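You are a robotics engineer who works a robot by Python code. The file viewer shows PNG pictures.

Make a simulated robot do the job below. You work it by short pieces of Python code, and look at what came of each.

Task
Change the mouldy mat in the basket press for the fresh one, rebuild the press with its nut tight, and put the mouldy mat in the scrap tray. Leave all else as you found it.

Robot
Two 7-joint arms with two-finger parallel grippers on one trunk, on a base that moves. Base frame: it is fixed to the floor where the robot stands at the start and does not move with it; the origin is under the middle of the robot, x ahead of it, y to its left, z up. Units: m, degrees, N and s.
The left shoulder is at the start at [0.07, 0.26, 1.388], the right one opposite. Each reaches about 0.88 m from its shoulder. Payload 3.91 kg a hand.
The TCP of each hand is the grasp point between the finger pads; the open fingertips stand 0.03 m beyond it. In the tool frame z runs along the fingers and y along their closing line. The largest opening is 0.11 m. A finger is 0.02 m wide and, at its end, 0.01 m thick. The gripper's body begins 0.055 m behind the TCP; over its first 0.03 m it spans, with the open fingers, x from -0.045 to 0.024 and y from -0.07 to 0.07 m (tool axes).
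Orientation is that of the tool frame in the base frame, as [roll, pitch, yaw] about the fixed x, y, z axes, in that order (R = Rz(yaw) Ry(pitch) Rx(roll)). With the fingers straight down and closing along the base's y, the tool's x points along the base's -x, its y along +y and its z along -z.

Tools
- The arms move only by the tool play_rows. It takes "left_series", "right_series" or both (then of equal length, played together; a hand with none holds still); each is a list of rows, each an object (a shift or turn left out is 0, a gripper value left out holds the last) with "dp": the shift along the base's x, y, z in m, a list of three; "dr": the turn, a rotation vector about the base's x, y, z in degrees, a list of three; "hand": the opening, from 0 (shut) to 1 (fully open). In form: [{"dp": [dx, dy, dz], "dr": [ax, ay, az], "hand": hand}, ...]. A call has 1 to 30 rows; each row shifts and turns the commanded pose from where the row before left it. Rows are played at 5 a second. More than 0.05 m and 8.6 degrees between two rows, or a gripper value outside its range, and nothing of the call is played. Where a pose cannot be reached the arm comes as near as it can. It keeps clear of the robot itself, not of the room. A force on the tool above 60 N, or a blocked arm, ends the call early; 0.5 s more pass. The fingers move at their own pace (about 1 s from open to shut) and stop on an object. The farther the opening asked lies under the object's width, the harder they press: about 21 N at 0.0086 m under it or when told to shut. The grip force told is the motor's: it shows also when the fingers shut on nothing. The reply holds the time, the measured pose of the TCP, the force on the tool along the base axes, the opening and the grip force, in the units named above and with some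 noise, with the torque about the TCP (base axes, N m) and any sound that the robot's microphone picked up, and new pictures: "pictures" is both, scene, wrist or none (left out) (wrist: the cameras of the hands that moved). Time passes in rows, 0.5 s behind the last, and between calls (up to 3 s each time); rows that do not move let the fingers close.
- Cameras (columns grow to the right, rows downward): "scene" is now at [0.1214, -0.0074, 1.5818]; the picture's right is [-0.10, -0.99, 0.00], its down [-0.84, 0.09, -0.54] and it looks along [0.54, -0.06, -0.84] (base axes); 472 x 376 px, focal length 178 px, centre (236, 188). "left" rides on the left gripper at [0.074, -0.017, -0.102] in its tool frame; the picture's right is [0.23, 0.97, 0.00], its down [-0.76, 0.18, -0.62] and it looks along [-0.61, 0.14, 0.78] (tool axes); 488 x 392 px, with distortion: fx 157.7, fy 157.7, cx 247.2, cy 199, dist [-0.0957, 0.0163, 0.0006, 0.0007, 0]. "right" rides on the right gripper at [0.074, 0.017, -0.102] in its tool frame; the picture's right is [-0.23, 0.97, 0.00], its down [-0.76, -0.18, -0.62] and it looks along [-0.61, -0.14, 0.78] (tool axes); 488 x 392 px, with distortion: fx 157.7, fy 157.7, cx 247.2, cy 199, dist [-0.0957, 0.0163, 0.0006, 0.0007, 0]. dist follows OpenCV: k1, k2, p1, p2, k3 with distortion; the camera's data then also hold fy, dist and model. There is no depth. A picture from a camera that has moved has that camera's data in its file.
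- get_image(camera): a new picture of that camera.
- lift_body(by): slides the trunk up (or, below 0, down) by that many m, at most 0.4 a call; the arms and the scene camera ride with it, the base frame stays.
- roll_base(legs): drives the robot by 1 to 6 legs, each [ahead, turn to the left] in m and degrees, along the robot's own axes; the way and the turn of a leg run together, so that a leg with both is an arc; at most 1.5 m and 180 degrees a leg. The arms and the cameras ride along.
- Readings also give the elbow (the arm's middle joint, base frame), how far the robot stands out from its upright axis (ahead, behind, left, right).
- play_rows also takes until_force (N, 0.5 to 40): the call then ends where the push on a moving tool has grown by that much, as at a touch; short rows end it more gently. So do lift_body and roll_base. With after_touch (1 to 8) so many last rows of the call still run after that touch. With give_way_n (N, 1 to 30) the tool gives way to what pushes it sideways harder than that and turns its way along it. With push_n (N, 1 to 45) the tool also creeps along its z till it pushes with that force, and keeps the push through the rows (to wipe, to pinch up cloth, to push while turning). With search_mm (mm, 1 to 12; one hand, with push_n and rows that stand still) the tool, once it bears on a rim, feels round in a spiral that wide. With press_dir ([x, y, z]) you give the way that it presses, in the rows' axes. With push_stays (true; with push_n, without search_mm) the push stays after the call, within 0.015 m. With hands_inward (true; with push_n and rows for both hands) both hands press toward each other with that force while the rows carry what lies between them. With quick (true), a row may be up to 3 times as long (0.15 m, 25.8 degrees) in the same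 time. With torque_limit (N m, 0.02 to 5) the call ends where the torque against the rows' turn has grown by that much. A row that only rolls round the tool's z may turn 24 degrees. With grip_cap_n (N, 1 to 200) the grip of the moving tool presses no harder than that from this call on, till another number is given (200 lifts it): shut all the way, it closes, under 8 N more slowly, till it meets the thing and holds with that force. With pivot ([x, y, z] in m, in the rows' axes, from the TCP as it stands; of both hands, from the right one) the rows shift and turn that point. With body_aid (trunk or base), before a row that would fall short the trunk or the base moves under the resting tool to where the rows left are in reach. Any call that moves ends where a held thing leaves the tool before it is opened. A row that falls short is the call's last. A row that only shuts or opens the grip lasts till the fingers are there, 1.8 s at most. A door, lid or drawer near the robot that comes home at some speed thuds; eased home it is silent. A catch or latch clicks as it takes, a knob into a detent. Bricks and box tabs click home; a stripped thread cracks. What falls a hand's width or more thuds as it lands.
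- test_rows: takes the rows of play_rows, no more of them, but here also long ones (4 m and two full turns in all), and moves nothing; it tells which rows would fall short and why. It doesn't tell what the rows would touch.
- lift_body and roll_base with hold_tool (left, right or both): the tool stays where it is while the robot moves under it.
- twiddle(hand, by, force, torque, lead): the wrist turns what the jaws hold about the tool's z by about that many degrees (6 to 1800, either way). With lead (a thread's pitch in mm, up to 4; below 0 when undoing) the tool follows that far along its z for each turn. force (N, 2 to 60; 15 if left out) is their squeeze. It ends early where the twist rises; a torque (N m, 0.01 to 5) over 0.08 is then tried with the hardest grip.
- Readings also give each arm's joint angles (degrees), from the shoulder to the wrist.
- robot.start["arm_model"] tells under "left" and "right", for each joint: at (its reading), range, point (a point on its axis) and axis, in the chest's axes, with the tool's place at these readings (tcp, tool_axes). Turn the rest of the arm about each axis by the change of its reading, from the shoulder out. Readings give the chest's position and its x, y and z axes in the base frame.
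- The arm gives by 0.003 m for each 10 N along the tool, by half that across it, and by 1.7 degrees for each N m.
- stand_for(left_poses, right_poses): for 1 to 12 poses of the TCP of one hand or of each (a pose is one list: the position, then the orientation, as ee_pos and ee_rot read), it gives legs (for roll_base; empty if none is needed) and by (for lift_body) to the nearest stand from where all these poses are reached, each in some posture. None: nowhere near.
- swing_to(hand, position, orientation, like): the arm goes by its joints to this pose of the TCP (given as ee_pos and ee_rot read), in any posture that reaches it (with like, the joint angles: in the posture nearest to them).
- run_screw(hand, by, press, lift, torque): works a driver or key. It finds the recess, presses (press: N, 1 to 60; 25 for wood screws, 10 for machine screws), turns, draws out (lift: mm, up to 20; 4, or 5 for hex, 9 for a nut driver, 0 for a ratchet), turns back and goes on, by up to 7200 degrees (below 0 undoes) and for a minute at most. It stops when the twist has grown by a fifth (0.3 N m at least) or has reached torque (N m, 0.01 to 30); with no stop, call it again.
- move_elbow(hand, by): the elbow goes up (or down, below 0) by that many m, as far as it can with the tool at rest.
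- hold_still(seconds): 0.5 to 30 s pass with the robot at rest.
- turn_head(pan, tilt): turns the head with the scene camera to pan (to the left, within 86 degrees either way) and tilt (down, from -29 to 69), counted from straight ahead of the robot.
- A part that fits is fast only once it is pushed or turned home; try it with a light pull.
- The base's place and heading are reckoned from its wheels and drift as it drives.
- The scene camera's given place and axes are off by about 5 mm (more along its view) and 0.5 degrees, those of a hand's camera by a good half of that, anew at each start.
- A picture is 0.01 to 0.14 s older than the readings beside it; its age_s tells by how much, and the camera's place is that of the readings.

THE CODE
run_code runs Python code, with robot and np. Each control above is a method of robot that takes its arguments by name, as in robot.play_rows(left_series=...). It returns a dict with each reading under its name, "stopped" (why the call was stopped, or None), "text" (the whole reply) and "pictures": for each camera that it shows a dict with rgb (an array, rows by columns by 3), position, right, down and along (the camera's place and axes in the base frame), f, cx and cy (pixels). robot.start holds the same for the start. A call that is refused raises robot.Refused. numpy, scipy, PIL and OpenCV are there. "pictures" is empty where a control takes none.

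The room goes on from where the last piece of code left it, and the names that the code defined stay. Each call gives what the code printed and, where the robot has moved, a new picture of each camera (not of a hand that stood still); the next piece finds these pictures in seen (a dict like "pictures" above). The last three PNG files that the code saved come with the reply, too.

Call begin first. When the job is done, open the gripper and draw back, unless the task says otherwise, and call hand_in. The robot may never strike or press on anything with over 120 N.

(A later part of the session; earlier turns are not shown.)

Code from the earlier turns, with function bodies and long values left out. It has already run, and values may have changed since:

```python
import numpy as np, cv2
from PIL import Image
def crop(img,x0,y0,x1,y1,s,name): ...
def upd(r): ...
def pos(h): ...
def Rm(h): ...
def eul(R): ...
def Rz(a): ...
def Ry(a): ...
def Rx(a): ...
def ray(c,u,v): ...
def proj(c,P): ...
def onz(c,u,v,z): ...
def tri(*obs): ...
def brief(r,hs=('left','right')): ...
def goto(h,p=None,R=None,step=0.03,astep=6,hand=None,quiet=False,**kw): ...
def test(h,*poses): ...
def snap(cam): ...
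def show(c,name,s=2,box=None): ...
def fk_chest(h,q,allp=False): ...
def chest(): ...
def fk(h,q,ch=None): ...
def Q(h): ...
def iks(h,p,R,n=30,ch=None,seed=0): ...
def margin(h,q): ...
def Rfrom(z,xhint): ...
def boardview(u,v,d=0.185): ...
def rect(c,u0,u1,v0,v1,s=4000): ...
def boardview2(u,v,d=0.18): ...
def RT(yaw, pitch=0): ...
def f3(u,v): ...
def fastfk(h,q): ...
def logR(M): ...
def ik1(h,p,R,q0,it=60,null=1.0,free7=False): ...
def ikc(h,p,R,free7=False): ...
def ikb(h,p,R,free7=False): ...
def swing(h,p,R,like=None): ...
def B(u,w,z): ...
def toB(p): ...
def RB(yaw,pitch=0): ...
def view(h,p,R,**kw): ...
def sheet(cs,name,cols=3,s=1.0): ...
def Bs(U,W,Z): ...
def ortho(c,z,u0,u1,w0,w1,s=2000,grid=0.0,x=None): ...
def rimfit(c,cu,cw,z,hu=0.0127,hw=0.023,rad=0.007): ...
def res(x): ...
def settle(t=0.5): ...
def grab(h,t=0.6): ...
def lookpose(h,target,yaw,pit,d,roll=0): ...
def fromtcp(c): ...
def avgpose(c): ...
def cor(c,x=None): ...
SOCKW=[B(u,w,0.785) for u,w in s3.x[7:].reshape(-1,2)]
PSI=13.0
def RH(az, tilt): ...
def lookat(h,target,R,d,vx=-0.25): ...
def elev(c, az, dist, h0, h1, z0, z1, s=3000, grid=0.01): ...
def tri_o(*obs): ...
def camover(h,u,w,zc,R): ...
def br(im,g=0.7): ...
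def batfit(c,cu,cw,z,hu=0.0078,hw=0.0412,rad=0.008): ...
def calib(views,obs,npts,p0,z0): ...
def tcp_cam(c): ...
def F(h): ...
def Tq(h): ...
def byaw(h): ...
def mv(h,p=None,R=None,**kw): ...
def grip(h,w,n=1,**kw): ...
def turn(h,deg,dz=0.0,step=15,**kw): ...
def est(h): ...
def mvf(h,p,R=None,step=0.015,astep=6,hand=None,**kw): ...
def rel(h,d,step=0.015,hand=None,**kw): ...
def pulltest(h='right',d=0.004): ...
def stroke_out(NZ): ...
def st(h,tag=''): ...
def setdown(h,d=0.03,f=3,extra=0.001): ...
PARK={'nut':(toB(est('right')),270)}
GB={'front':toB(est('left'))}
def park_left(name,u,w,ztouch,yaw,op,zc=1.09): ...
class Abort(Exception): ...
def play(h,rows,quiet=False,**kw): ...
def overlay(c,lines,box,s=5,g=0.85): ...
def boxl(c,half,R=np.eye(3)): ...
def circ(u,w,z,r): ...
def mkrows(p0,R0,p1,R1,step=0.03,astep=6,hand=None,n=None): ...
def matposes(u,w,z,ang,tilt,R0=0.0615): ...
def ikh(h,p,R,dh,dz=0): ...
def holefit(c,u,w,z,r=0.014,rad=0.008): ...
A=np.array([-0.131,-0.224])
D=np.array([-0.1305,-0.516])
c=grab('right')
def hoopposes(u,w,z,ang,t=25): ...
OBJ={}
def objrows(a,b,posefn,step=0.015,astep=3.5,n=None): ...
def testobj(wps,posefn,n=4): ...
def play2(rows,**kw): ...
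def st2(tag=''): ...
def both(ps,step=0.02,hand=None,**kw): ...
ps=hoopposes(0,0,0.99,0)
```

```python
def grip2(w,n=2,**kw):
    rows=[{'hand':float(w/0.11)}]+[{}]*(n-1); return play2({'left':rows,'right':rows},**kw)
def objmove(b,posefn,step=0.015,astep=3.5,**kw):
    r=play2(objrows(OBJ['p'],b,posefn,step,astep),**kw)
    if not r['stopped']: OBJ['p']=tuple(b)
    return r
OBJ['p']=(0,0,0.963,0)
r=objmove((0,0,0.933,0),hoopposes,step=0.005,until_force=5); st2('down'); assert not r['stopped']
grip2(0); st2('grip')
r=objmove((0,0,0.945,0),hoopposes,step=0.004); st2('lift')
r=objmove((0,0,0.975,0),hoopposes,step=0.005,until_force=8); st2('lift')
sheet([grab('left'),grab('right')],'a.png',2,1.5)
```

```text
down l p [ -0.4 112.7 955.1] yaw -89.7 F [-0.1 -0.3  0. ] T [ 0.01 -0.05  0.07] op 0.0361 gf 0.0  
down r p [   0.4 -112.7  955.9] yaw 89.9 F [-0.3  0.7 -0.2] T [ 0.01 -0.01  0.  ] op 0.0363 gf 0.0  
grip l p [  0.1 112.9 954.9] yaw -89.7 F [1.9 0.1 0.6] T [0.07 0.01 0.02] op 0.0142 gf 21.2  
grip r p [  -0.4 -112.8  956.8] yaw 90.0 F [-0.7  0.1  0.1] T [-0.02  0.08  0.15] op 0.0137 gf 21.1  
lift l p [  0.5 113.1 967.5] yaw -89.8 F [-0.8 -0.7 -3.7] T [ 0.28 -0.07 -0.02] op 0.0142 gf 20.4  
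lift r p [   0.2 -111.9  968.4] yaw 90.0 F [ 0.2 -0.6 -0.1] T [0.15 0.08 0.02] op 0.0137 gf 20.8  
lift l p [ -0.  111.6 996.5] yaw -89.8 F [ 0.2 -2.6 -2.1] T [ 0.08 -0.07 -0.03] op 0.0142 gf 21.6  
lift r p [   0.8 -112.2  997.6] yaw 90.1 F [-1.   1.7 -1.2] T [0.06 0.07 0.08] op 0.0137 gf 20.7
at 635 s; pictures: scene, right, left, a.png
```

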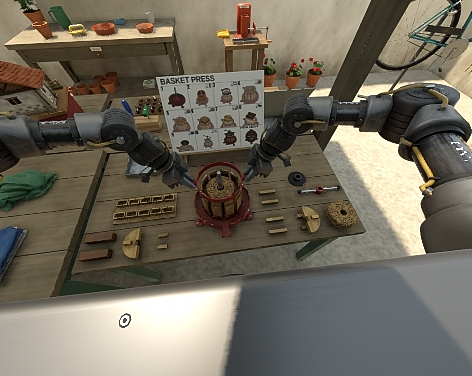

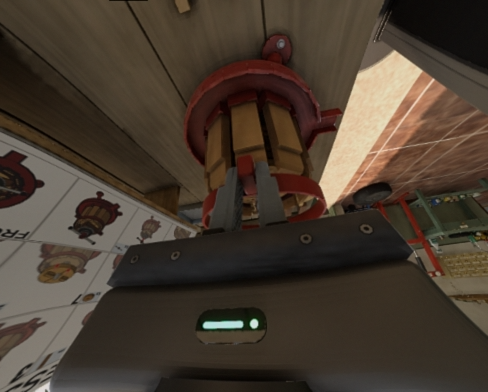

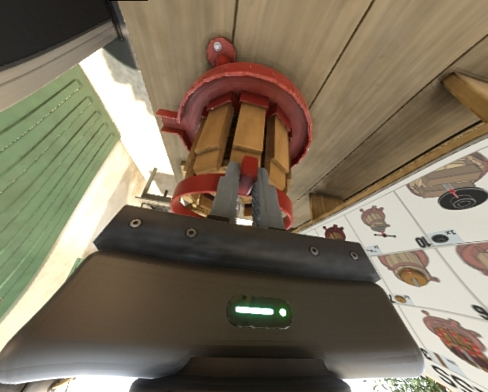

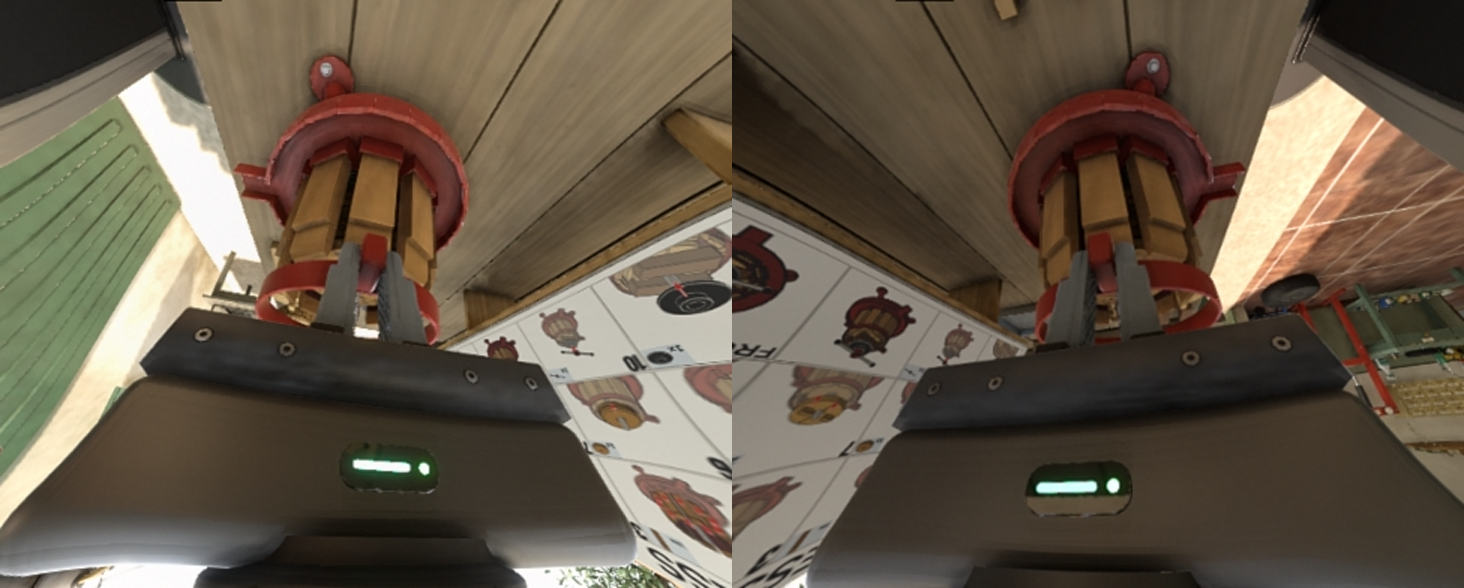

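```python
ims=[]
for wp in ((0,0,1.057,0),(-0.09,-0.10,1.057,12),(-0.127,-0.224,1.0,25),(-0.127,-0.224,0.90,25),(-0.127,-0.224,0.81,25)):
    objmove(wp,hoopposes,step=0.012,astep=2); st2(str(wp)); ims+=[grab('left',0),grab('right',0)]
    if max(np.linalg.norm(F('left')),np.linalg.norm(F('right')))>15: break
sheet([cv2.resize(c['rgb'][110:240,170:330],None,fx=2,fy=2,interpolation=cv2.INTER_CUBIC) for c in ims[::2]+ims[1::2]],'a.png',len(ims)//2)
```

```text
(0, 0, 1.057, 0) l p [   0.8  111.2 1079.4] yaw -89.9 F [ 0.5 -0.3 -2.2] T [ 0.1  -0.03 -0.08] op 0.0142 gf 20.8  
(0, 0, 1.057, 0) r p [   0.4 -112.  1080.6] yaw 89.9 F [-1.1 -0.3 -1.6] T [-0.03  0.02  0.05] op 0.0137 gf 21.3  
(-0.09, -0.1, 1.057, 12) l p [-112.8    9.5 1079.8] yaw -78.0 F [ 0.3  0.  -2.8] T [ 0.04 -0.14 -0.02] op 0.0142 gf 20.9  
(-0.09, -0.1, 1.057, 12) r p [ -65.4 -208.9 1079.7] yaw 101.9 F [-0.6  1.1 -1.6] T [0.11 0.15 0.21] op 0.0137 gf 20.9  
(-0.127, -0.224, 1.0, 25) l p [-173.2 -121.8 1021.2] yaw -64.9 F [ 0.6  0.2 -0.7] T [-0.11 -0.17 -0.11] op 0.0142 gf 20.7  
(-0.127, -0.224, 1.0, 25) r p [ -77.8 -326.7 1022.6] yaw 114.6 F [-1.3  0.8 -3.1] T [-0.09  0.12  0.19] op 0.0137 gf 21.0  
(-0.127, -0.224, 0.9, 25) l p [-174.5 -122.6  921.6] yaw -64.8 F [ 1.2 -1.3 -1.8] T [-0.07 -0.07 -0.14] op 0.0142 gf 21.3  
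(-0.127, -0.224, 0.9, 25) r p [ -79.7 -327.1  920.9] yaw 114.8 F [-1.   0.9 -2.2] T [0.05 0.03 0.28] op 0.0137 gf 21.5  
(-0.127, -0.224, 0.81, 25) l p [-174.8 -121.9  833.6] yaw -64.8 F [ 0.7 -1.2 -1.6] T [-0.07 -0.08 -0.16] op 0.0142 gf 20.8  
(-0.127, -0.224, 0.81, 25) r p [ -79.7 -325.3  833.5] yaw 114.8 F [-2.3  0.8 -2.6] T [0.03 0.09 0.29] op 0.0137 gf 21.0
at 649 s; pictures: scene, right, left, a.png
```

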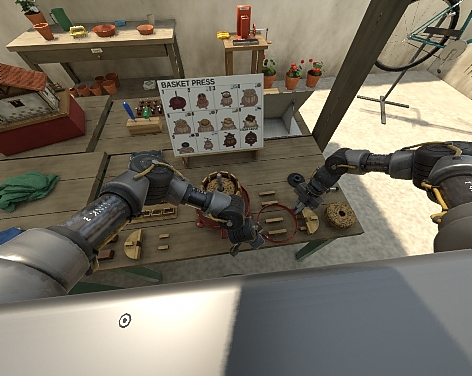

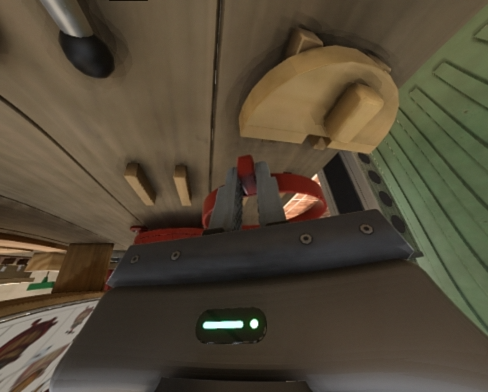

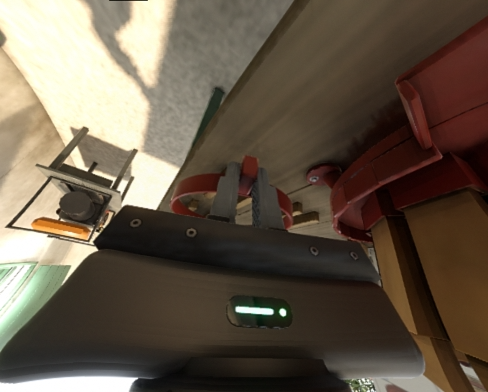

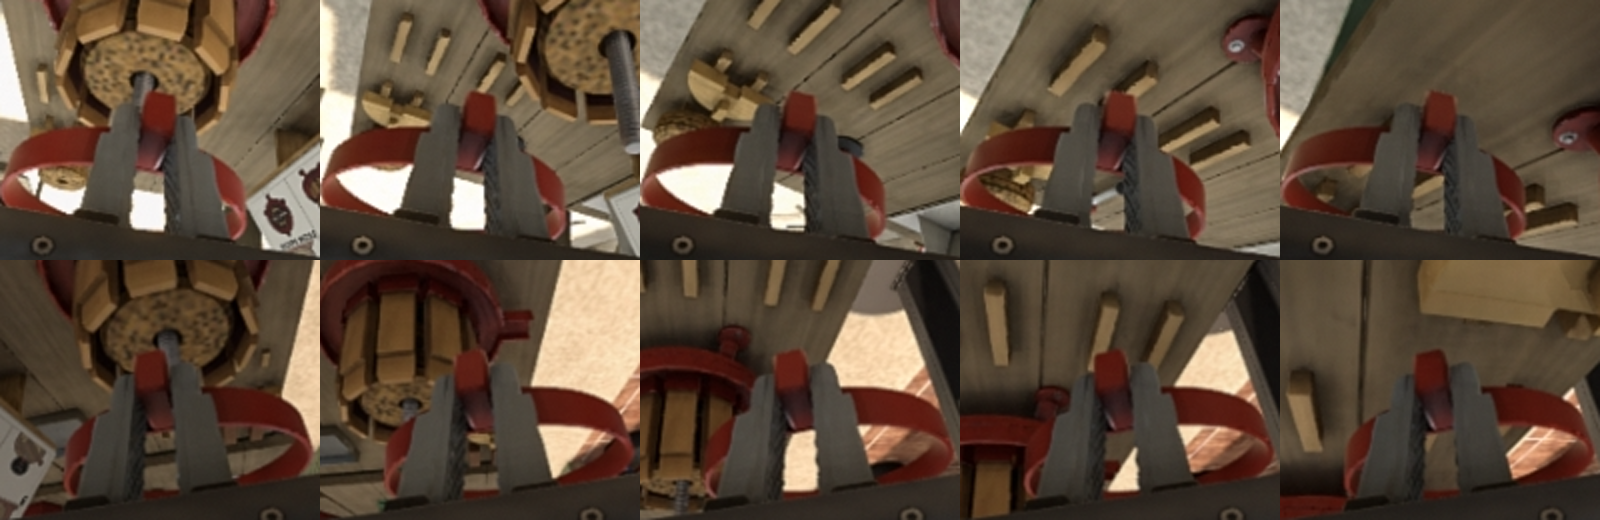

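```python
HP=(-0.127,-0.218)
testobj([OBJ['p'],(*HP,0.81,34),(*HP,0.768,34)],hoopposes,n=3)
objmove((*HP,0.81,34),hoopposes,step=0.012,astep=2); st2()
objmove((*HP,0.795,34),hoopposes,step=0.005); settle(0.5)
r=objmove((*HP,0.766,34),hoopposes,step=0.003,until_force=4); st2('down')
sheet([grab('left'),grab('right')],'a.png',2,1.5)
```

```text
every row is in reach
 l p [-189.7 -124.8  832.3] yaw -55.7 F [-1.2 -1.5 -1.4] T [-0.17 -0.19 -0.31] op 0.0142 gf 20.7  
 r p [ -65.7 -311.1  833.1] yaw 123.7 F [-0.2  1.  -3.7] T [-0.04  0.02  0.17] op 0.0137 gf 21.2  
down l p [-190.3 -124.6  794.7] yaw -55.8 F [ 0.  -1.7 -2.3] T [ 0.12 -0.02 -0.33] op 0.0142 gf 21.3 TOUCH 
down r p [ -64.2 -310.9  794.2] yaw 123.6 F [-0.3  1.2 -1.5] T [-0.02  0.09  0.15] op 0.0137 gf 21.0 TOUCH
at 658 s; pictures: scene, right, left, a.png
```

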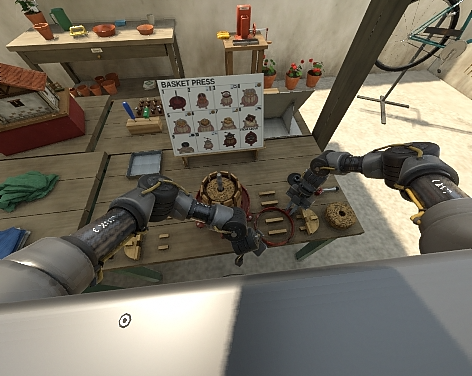

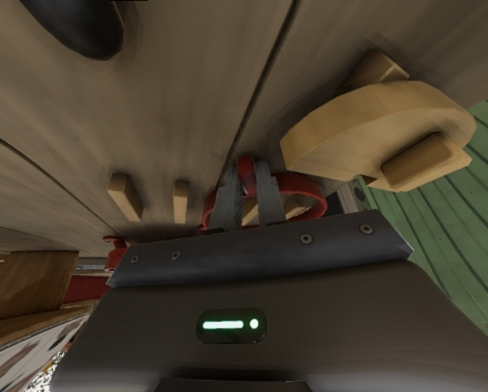

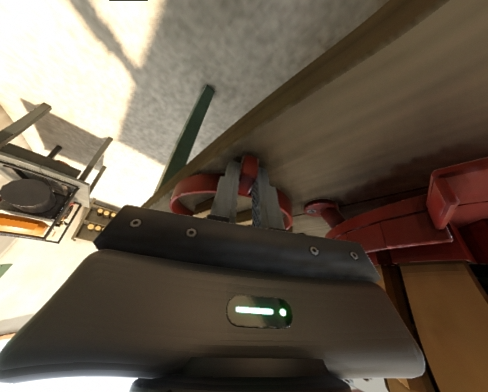

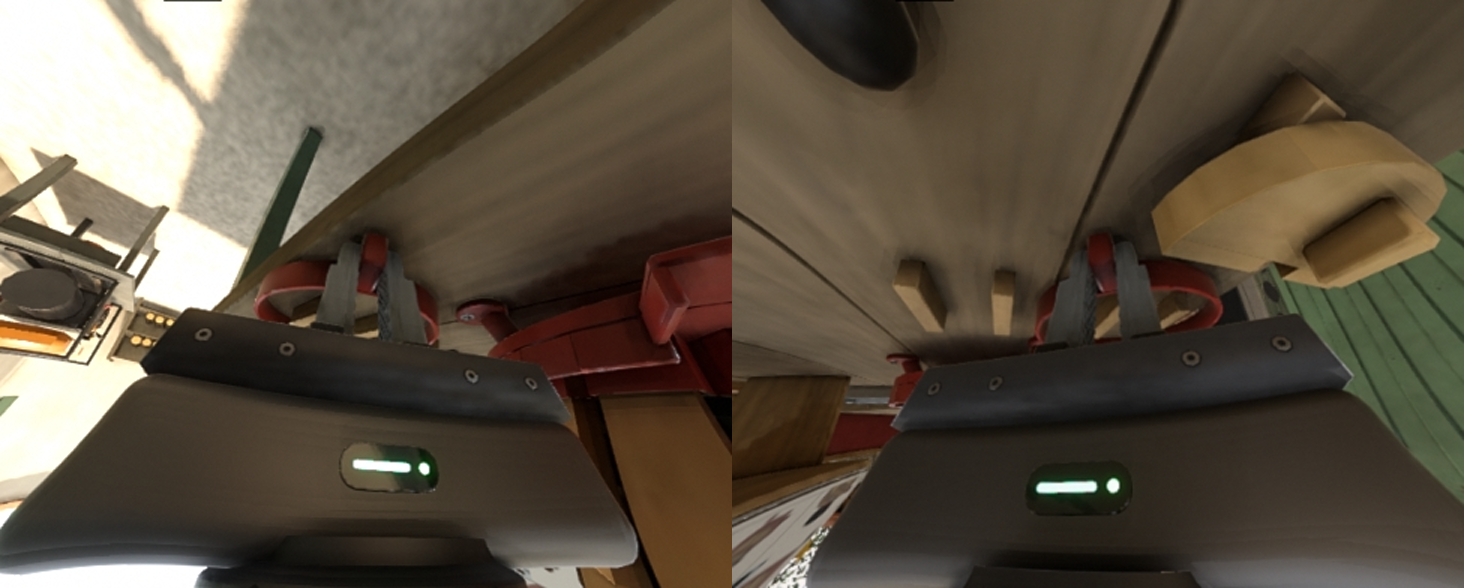

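```python
OBJ['p']=(*HP,0.7715,34); objmove((*HP,0.7708,34),hoopposes); st2()
PARK['hoop']={h:(est(h),Rm(h)) for h in ('left','right')}
grip2(0.028); st2('open')
objmove((*HP,0.83,34),hoopposes,step=0.01); objmove((-0.127,-0.224,0.92,25),hoopposes,step=0.02); objmove((-0.127,-0.224,1.0,25),hoopposes,step=0.02); objmove((-0.09,-0.10,1.057,12),hoopposes,step=0.025)
mv('right',B(-0.08,-0.23,1.04),RB(90),hand=1); cr=grab('right')
mv('left',B(-0.05,0.12,1.08),RB(-90,15),hand=1)
T4=view('left',B(0,-0.06,1.085),RB(-90))
Image.fromarray(np.hstack([br(ortho(T4,0.950,-0.1,0.1,-0.1,0.1,4400,0.01),0.9),br(ortho(cr,0.782,-0.227,-0.027,-0.33,-0.11,4400,0.02))])).save('a.png')
```

```text
l p [-190.5 -124.6  794.3] yaw -55.8 F [-0.2 -2.3 -2.5] T [ 0.08 -0.05 -0.32] op 0.0142 gf 20.7  
 r p [ -64.5 -311.1  794.1] yaw 123.6 F [-0.4  2.4 -0.9] T [-0.05  0.04  0.13] op 0.0137 gf 21.1  
open l p [-190.5 -124.5  794.2] yaw -55.8 F [-0.8  1.1 -0.4] T [-0.    0.03  0.  ] op 0.0277 gf 0.0  
open r p [ -64.7 -311.6  794. ] yaw 123.6 F [ 0.3 -0.1  0.6] T [-0.01  0.    0.01] op 0.0278 gf 0.0
at 674 s; pictures: scene, right, left, a.png
```

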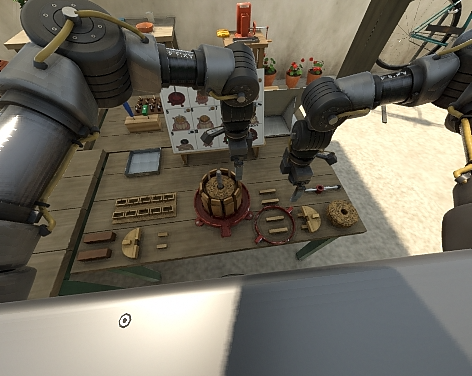

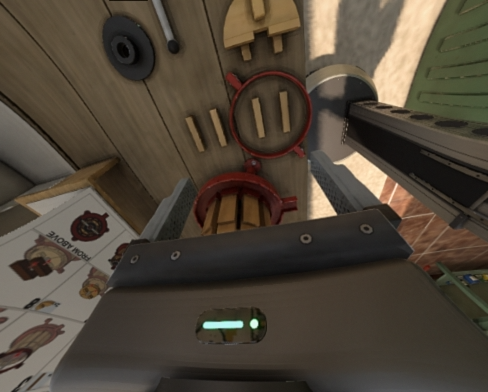

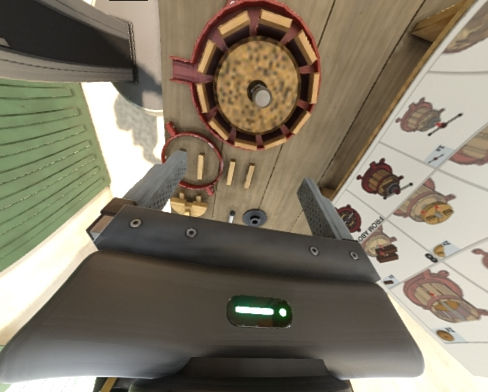

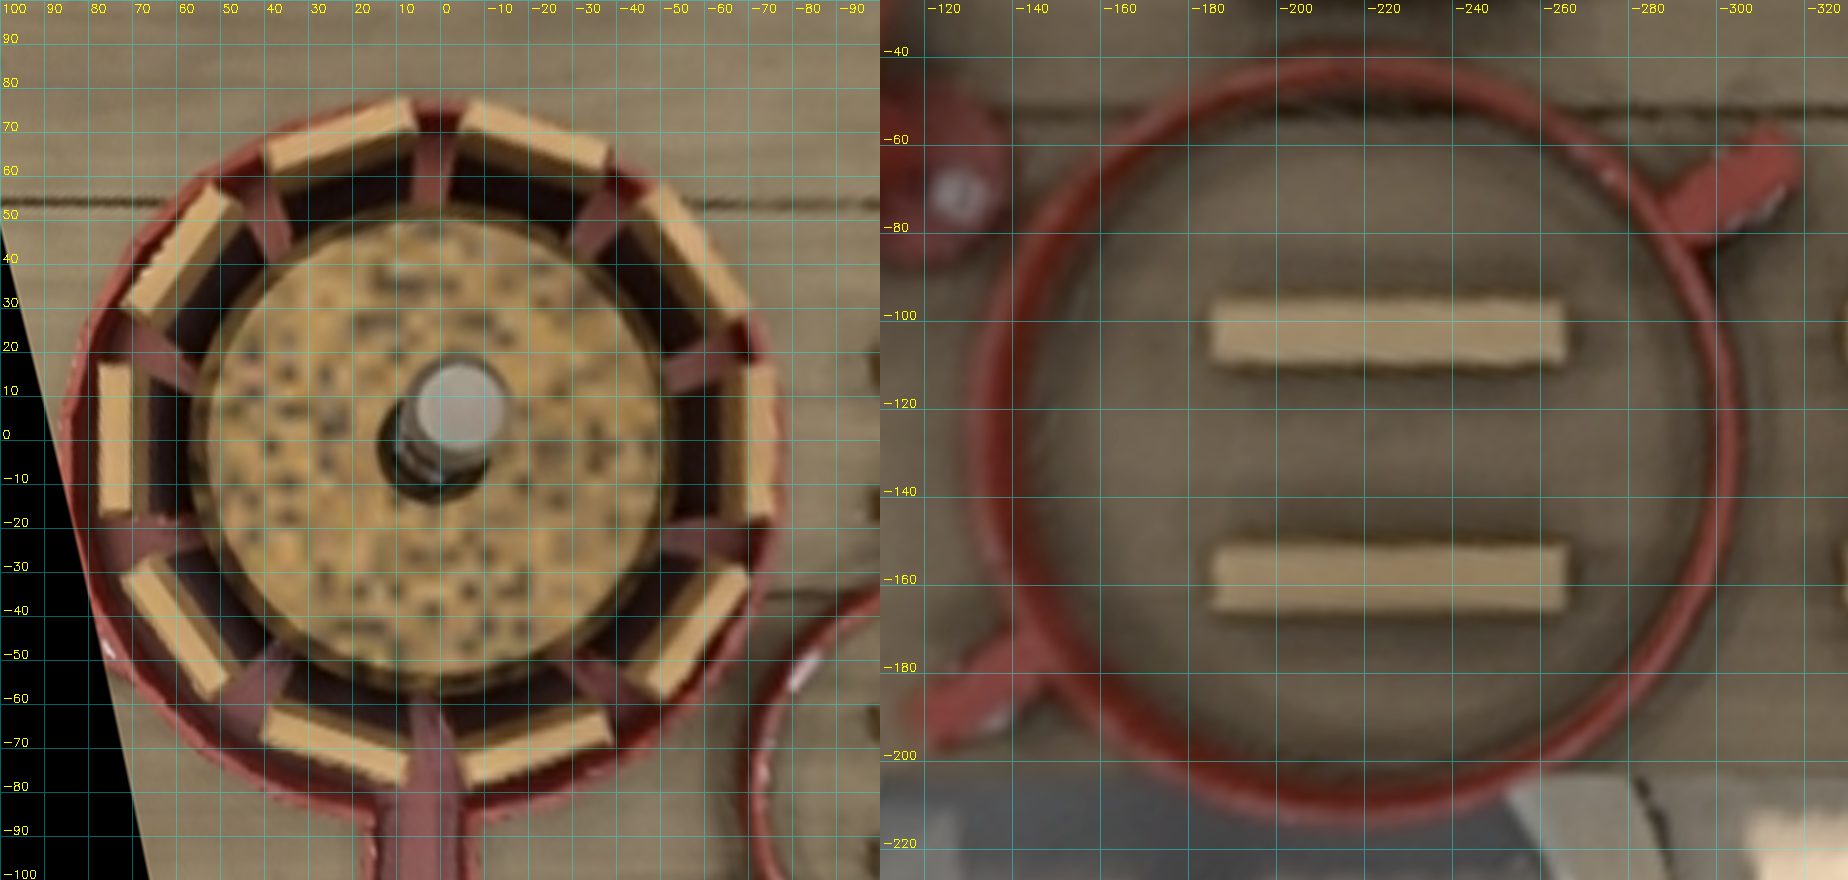

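```python
mv('right',B(-0.05,-0.36,1.06),RB(90))
mv('left',B(-0.02,0.22,1.07),RB(-180),astep=8)
mv('left',B(-0.03,0.22,1.0),RH(-85,40),astep=8)
Sv1=view('left',B(-0.017,0.15,0.865),RH(-90,88))
Sv2=view('left',B(-0.065,0.13,0.865),RH(-72,88))
print(toB(cor(Sv1)['position']),toB(cor(Sv2)['position']))
a=elev(Sv2,108,0.0,-0.1,0.1,0.79,0.97,4500); b=elev(Sv1,90,0.083,-0.06,0.06,0.79,0.97,4500)
Image.fromarray(np.hstack([a,b])).save('a.png'); show(Sv2,'b.png',5,(130,0,370,200))
```

```text
[-0.0016  0.2482  0.9436] [-0.0791  0.2294  0.9426]
at 688 s; pictures: scene, right, left, a.png, b.png
```

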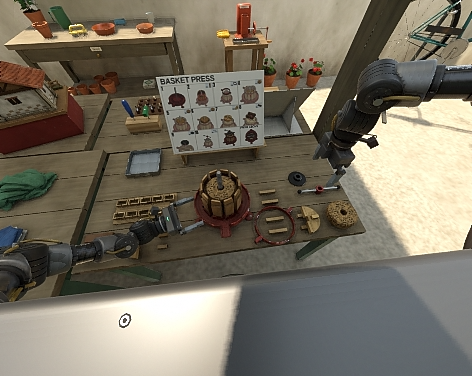

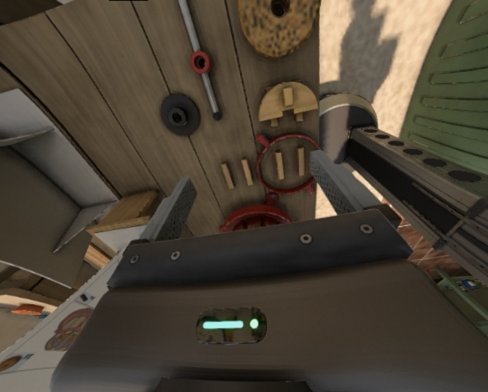

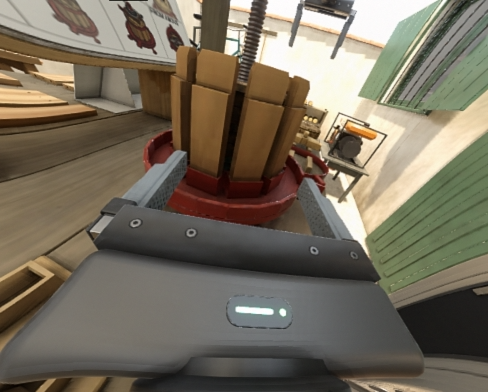

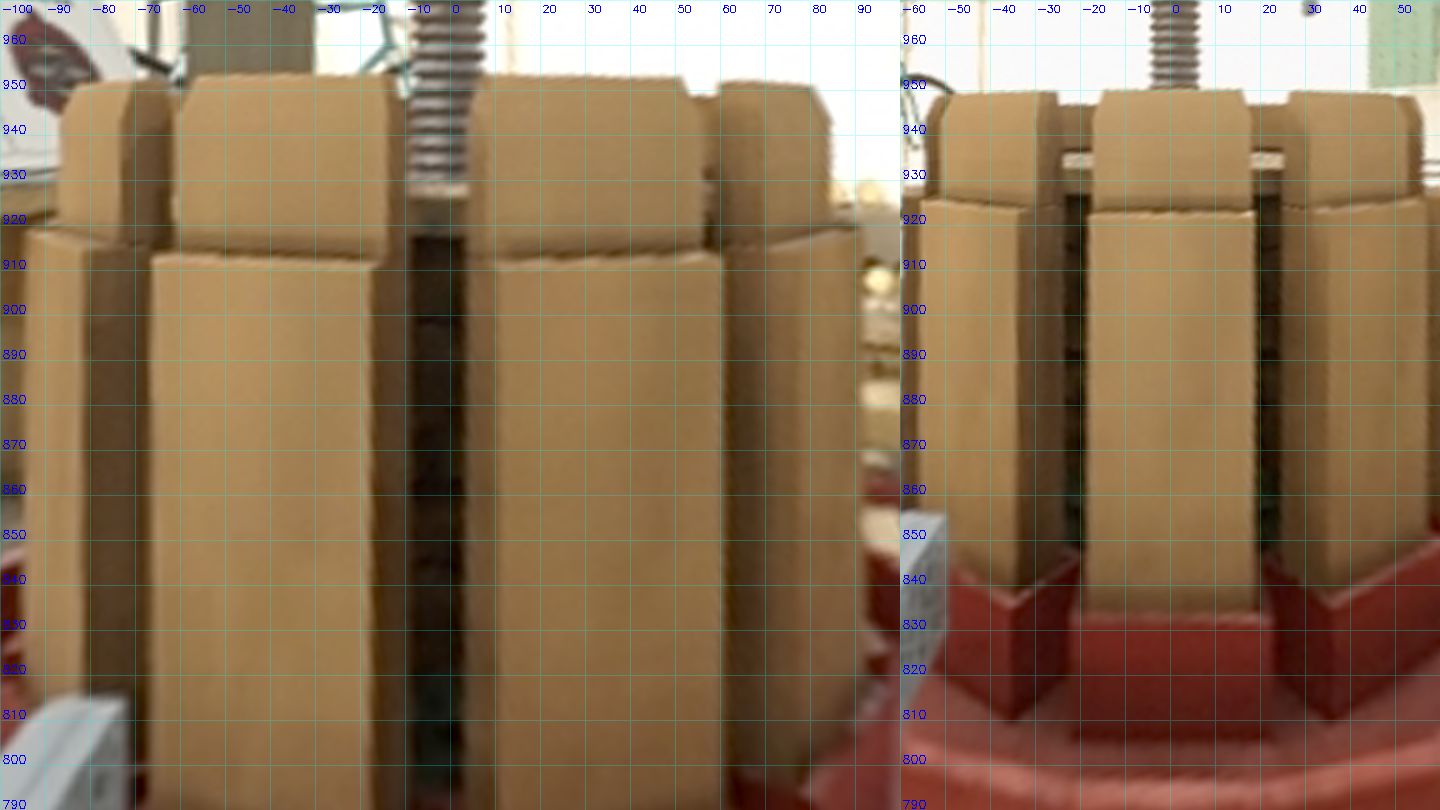

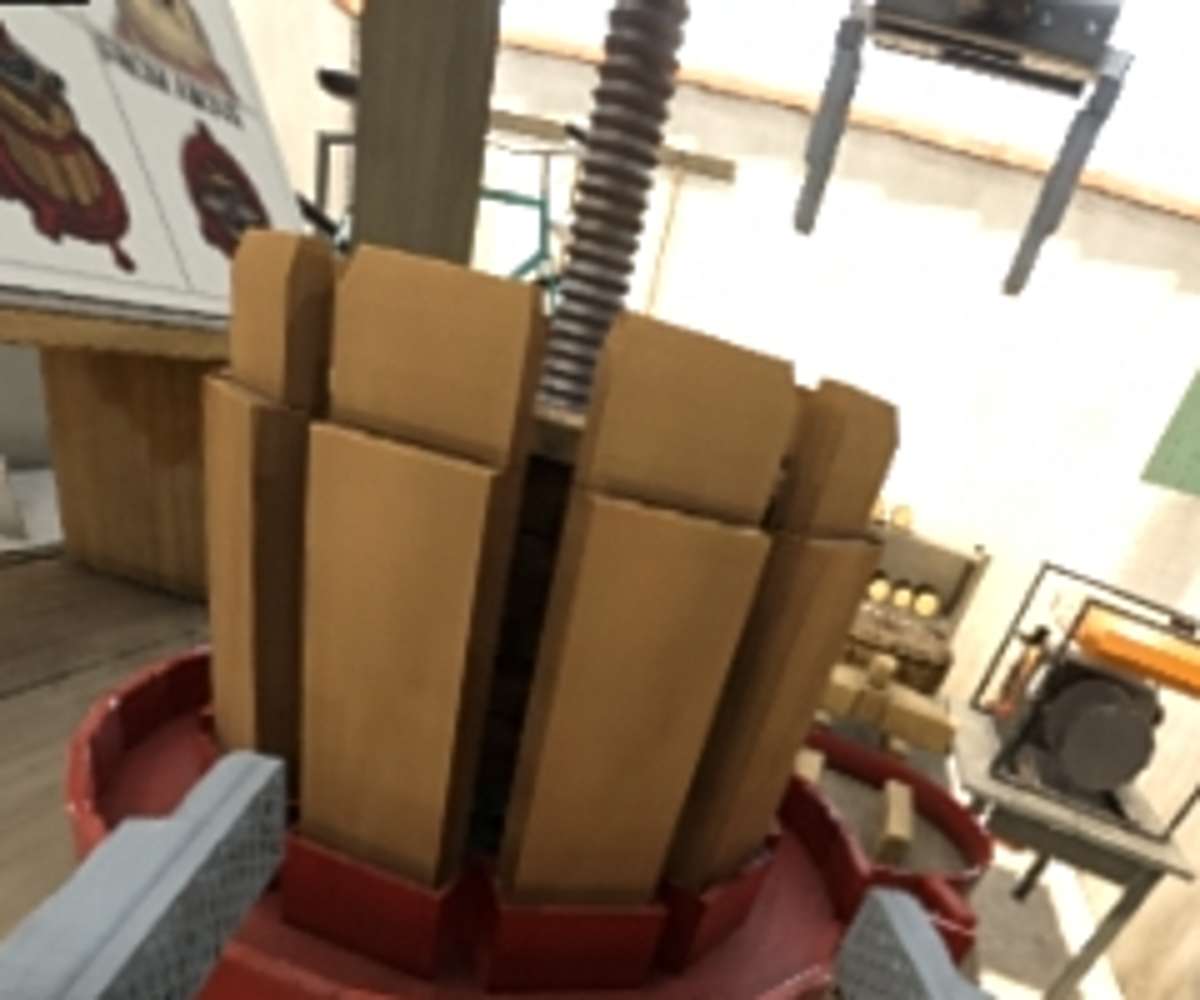

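```python
mv('left',B(-0.017,0.16,0.95),RH(-90,88))
mv('right',B(0,-0.15,1.05),RB(90),hand=0.026/0.11); mv('right',B(0,-0.075,1.01),RB(90))
c=grab('left'); zt=toB(est('right')); print(zt)
Image.fromarray(elev(c,90,zt[1]+0.045,-0.11,0.11,0.96,1.16,5000)).save('a.png')
```

```text
[-0.0017 -0.0745  1.0105]
at 694 s; pictures: scene, right, left, a.png
```

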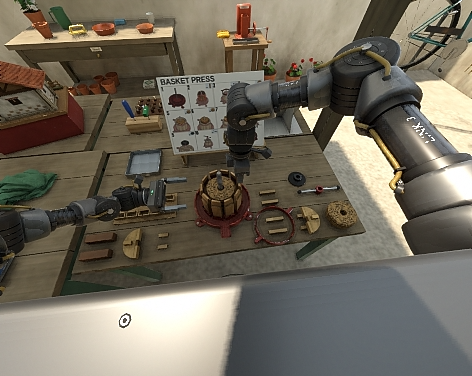

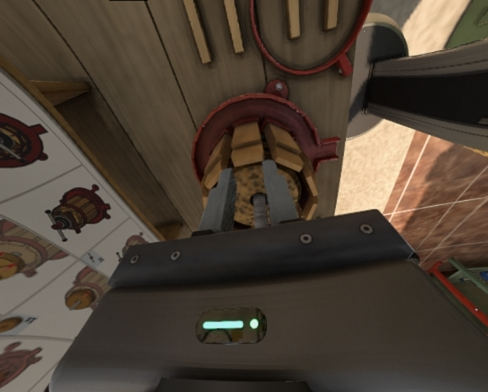

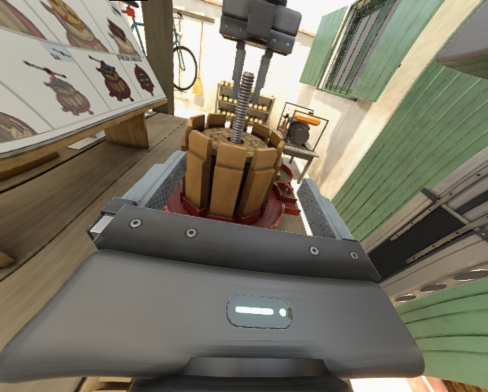

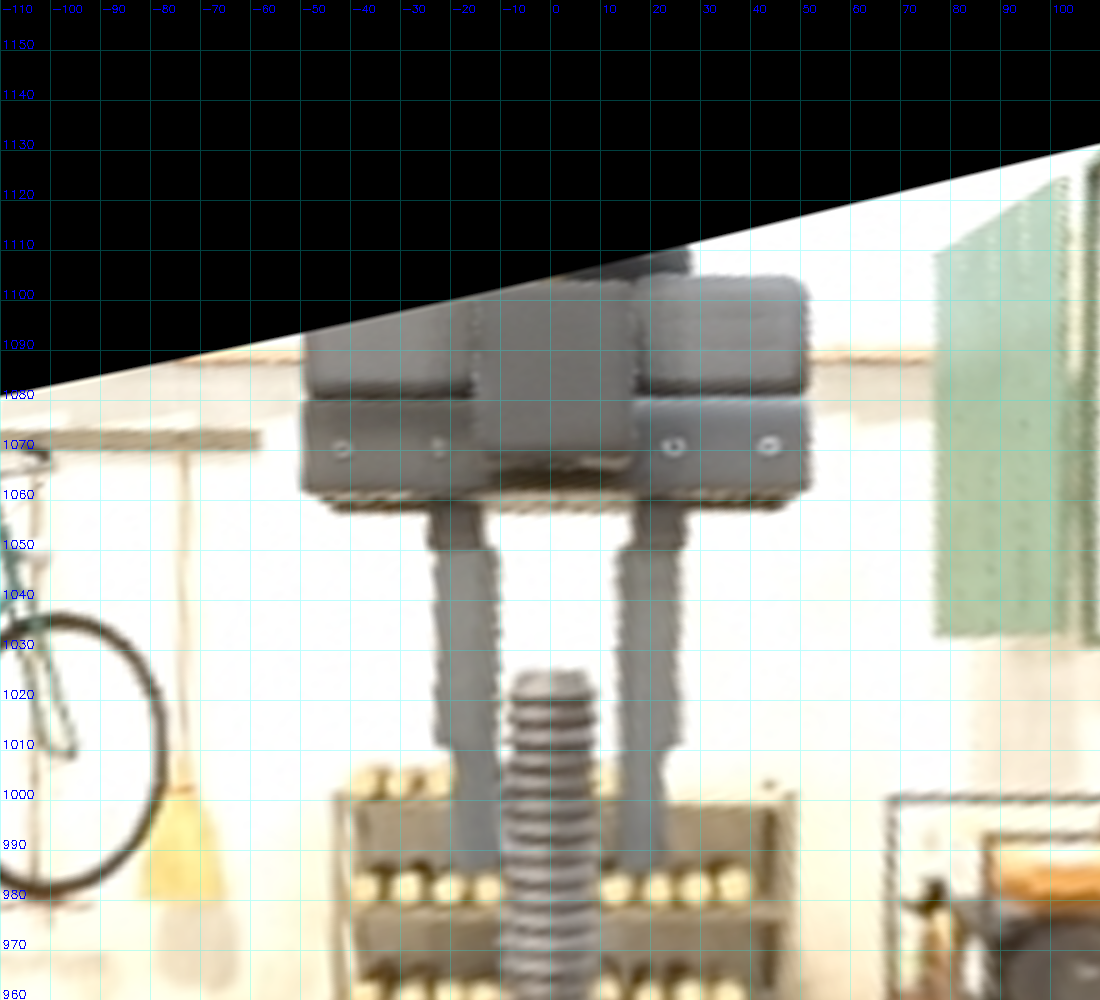

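```python
mv('right',B(0,-0.15,1.06),RB(90)); mv('right',B(-0.03,-0.30,1.06),RB(90),hand=1)
mv('left',B(-0.02,0.20,1.04),RH(-90,40),astep=8); mv('left',B(0,0.16,1.06),RB(-180),astep=8,hand=0.024/0.11)
for z in (0.96,1.0,1.12): print([(round(m),q.round().astype(int)) for q,m in ikb('left',B(0,-0.073,z),RB(-180))][:2])
print([toB(s).round(4) for s in SOCKW])
mv('left',B(0,0.0735,1.04),RB(-180)); mvf('left',B(0,0.0735,0.99),RB(-180)); c=grab('left'); st('left')
def fingerlines(c,dz,op=None):
    P=(c['tcp']+tcp_cam(c)[0])/2; R=c['R']; op=c['op'] if op is None else op
    return [([P+R@np.array([x,y,0.03+dz]) for x,y in ((0.01,y0),(0.01,y0+sg*0.01),(-0.01,y0+sg*0.01),(-0.01,y0),(0.01,y0))],(255,0,0)) for y0,sg in ((op/2,1),(-op/2,-1))]
Image.fromarray(overlay(c,fingerlines(c,0.010),(170,70,330,235),6)).save('a.png')
Image.fromarray(br(ortho(c,0.950,-0.04,0.04,0.03,0.11,8000,0.005),0.9)).save('b.png')
```

```text
[(9, array([  91,  -14, -118,   68,  -64,   11,   -3])), (0, array([  32,  -20,  -31,   78,    2, -115, -144]))]
[(9, array([  97,  -14, -118,   73,  -63,   15,    0]))]
[(10, array([ 114,  -13, -118,   79,  -60,   29,    6]))]
[array([0.0079, 0.2513, 0.785 ]), array([0.008 , 0.3056, 0.785 ]), array([0.0081, 0.3599, 0.785 ]), array([0.0081, 0.4144, 0.785 ]), array([0.0082, 0.4685, 0.785 ]), array([0.0724, 0.2512, 0.785 ]), array([0.0724, 0.3055, 0.785 ]), array([0.0724, 0.3598, 0.785 ]), array([0.0725, 0.4142, 0.785 ]), array([0.0725, 0.4682, 0.785 ])]
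 l p [  1.5  73.8 988.7] yaw -179.8 F [0.1 0.6 0.2] T [0.01 0.02 0.03] op 0.0245 gf 0.1
at 707 s; pictures: scene, right, left, a.png, b.png
```

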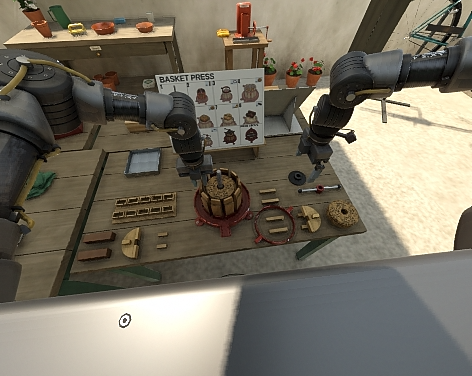

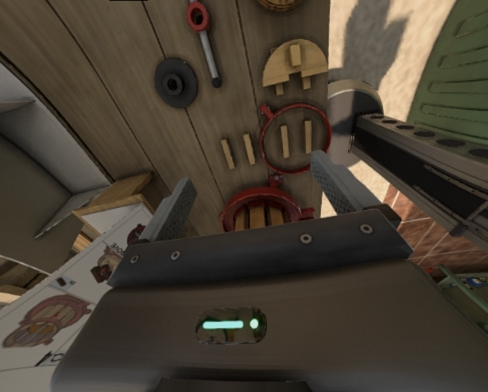

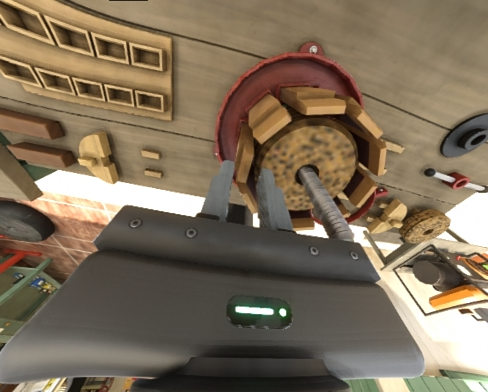

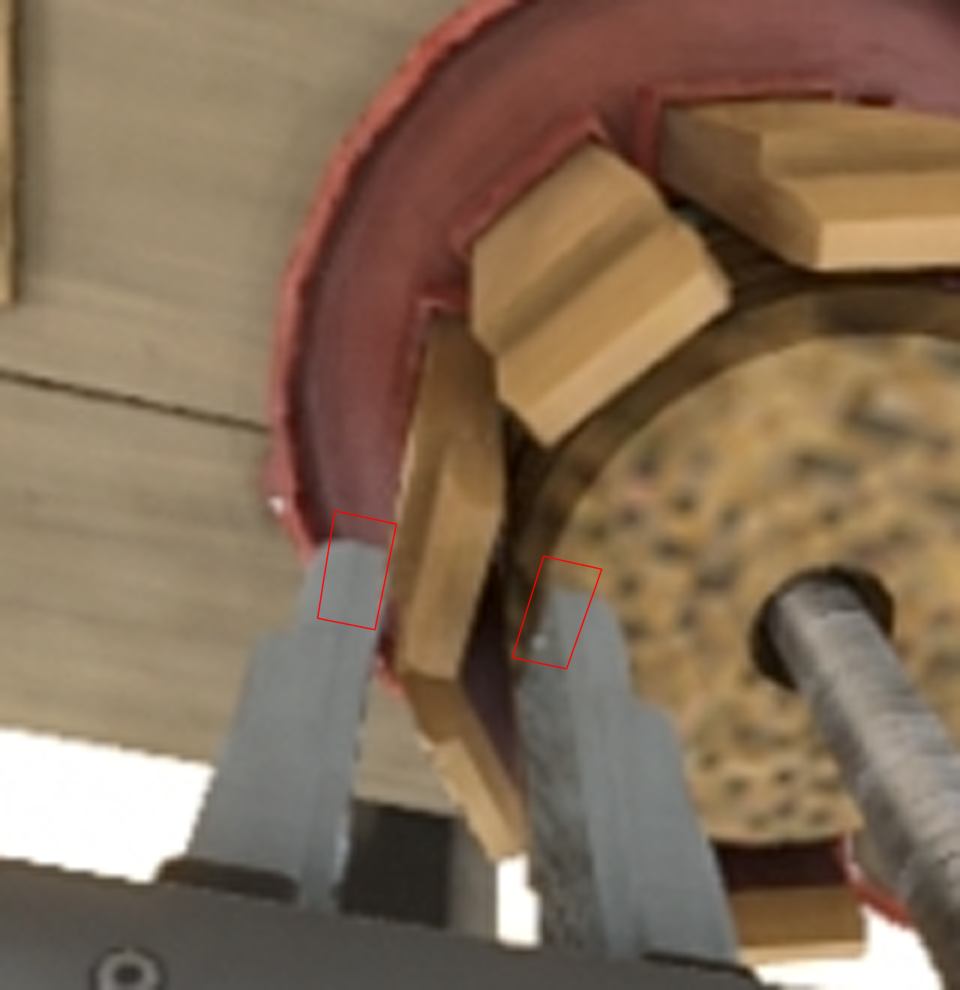

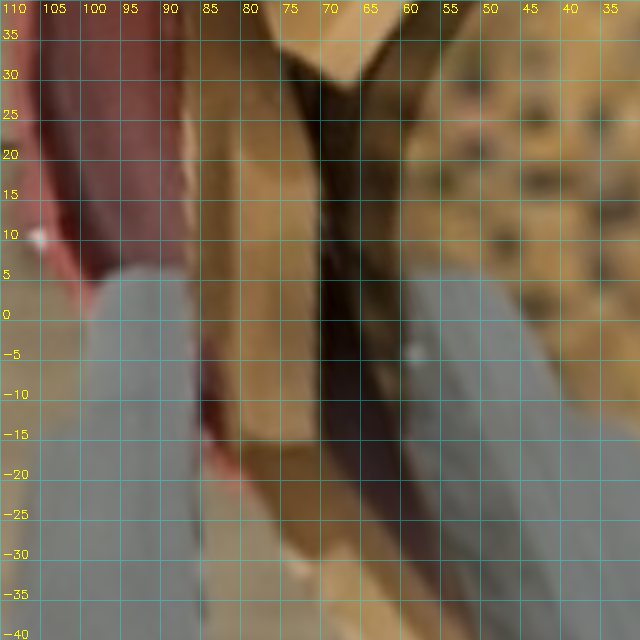

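```python
rel('left',[-0.0005,0.0005,0]); rel('left',[0,0,-0.034],step=0.003,until_force=3.5); st('left','touch')
assert abs(toB(pos('left'))[2]-0.960)<0.005
rel('left',[0,0,0.0005]); grip('left',0,2); st('left','grip'); GB['staveL']=(toB(est('left')),Rm('left')); SL0=grab('left')
rel('left',[0,0,0.012],step=0.004); st('left','lift')
rel('left',[0,0,0.024],step=0.004,until_force=6); st('left','lift'); SL1=grab('left')
sheet([cv2.resize(c['rgb'][70:235,170:330],None,fx=5,fy=5,interpolation=cv2.INTER_CUBIC) for c in (SL0,SL1)],'a.png',2); print(GB['staveL'][0])
```

```text
touch l p [ -0.3  74.5 960.2] yaw -179.8 F [ 0.7 -1.2  0.7] T [-0.01  0.01  0.04] op 0.0244 gf 0.0 TOUCH 
grip l p [ -0.4  73.7 961.4] yaw -179.8 F [-0.1  0.3  1.2] T [0.05 0.01 0.02] op 0.0082 gf 21.1  
lift l p [ -0.3  74.  972.8] yaw -179.8 F [0.5 0.2 0.1] T [-0.01 -0.02 -0.01] op 0.0082 gf 20.6  
lift l p [ -1.5  76.2 996.9] yaw -179.8 F [-0.6  0.1 -0.6] T [0. 0. 0.] op 0.0082 gf 21.1  
[-0.0001  0.0729  0.9608]
at 715 s; pictures: scene, left, a.png
```

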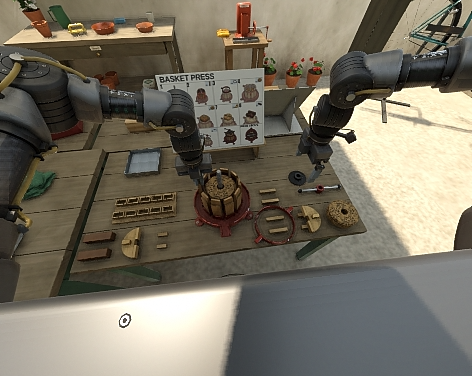

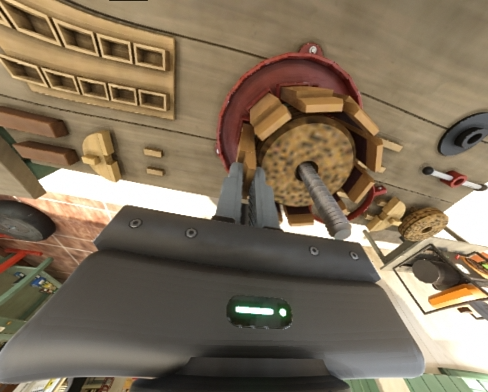

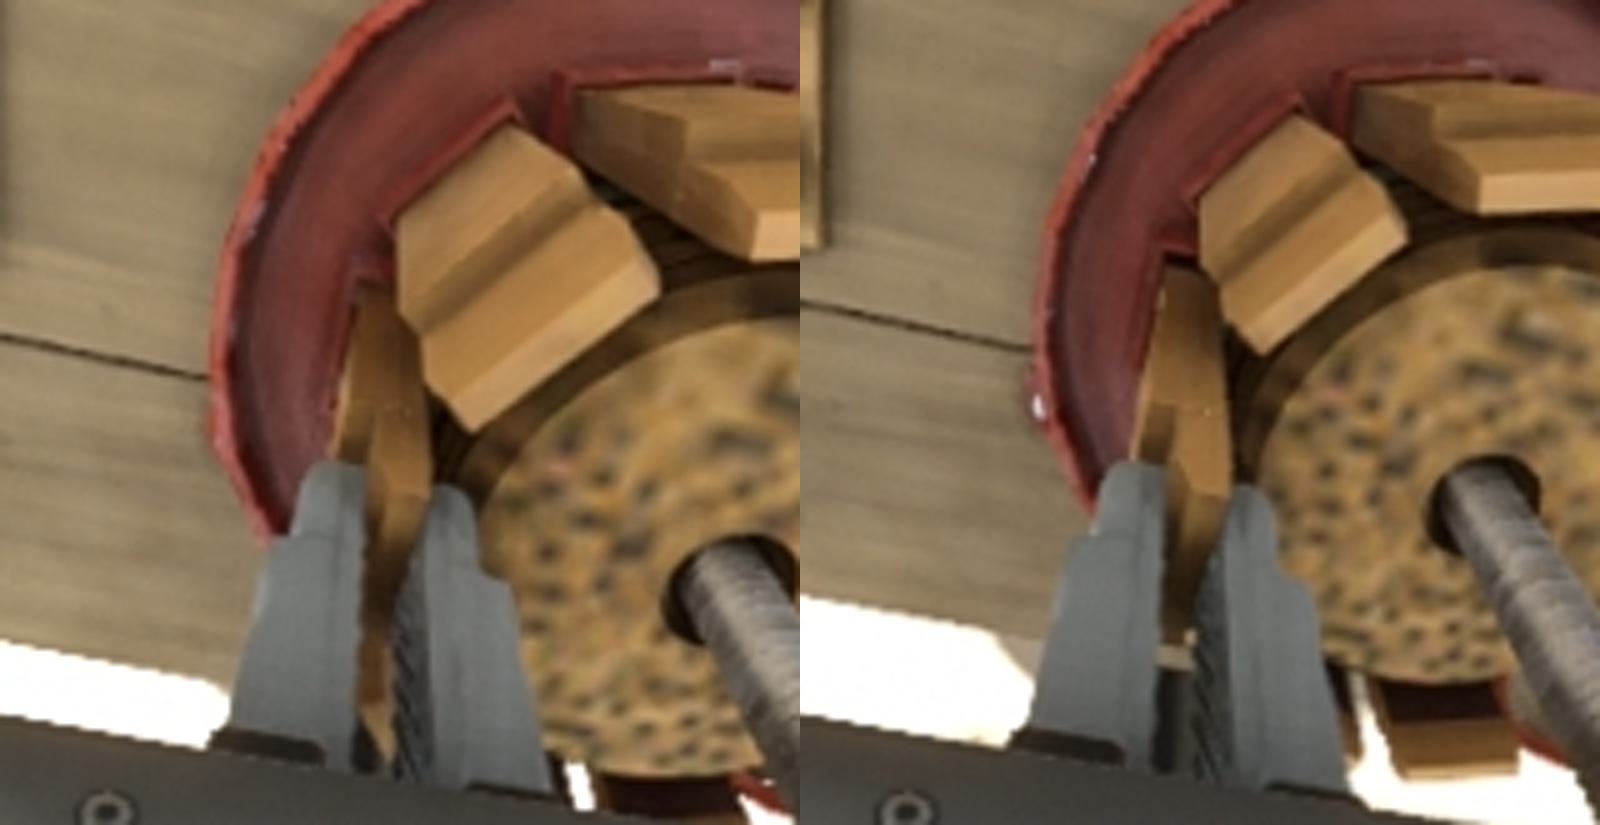

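```python
mv('left',B(0,0.17,0.997),RB(-180),step=0.012); 
mv('left',B(0.03,0.25,0.975),RB(-180),step=0.015); SL2=grab('left'); st('left')
mv('left',B(0.0725,0.468,0.965),RB(-90),step=0.018,astep=6); SL3=grab('left'); st('left')
def stavelines(c,L_=0.153,yo=(-0.0065,0.0105),hw=0.0185,xo=0,sign=-1):
    P=(c['tcp']+tcp_cam(c)[0])/2; R=c['R']
    return boxl(P+R@np.array([xo,sign*(yo[0]+yo[1])/2,(L_+0.038)/2]),[hw,(yo[1]-yo[0])/2,(L_-0.038)/2],R)
Image.fromarray(np.hstack([overlay(c,stavelines(c),(200,90,300,200),8) for c in (SL2,SL3)])).save('a.png')
```

```text
l p [ 30.9 250.7 974.7] yaw -179.7 F [ 0.5 -0.9  0. ] T [ 0.01  0.02 -0.02] op 0.0082 gf 21.3  
 l p [ 71.2 467.3 966.7] yaw -90.2 F [-0.3 -0.2 -0.7] T [ 0.    0.   -0.02] op 0.0082 gf 21.1
at 725 s; pictures: scene, left, a.png
```

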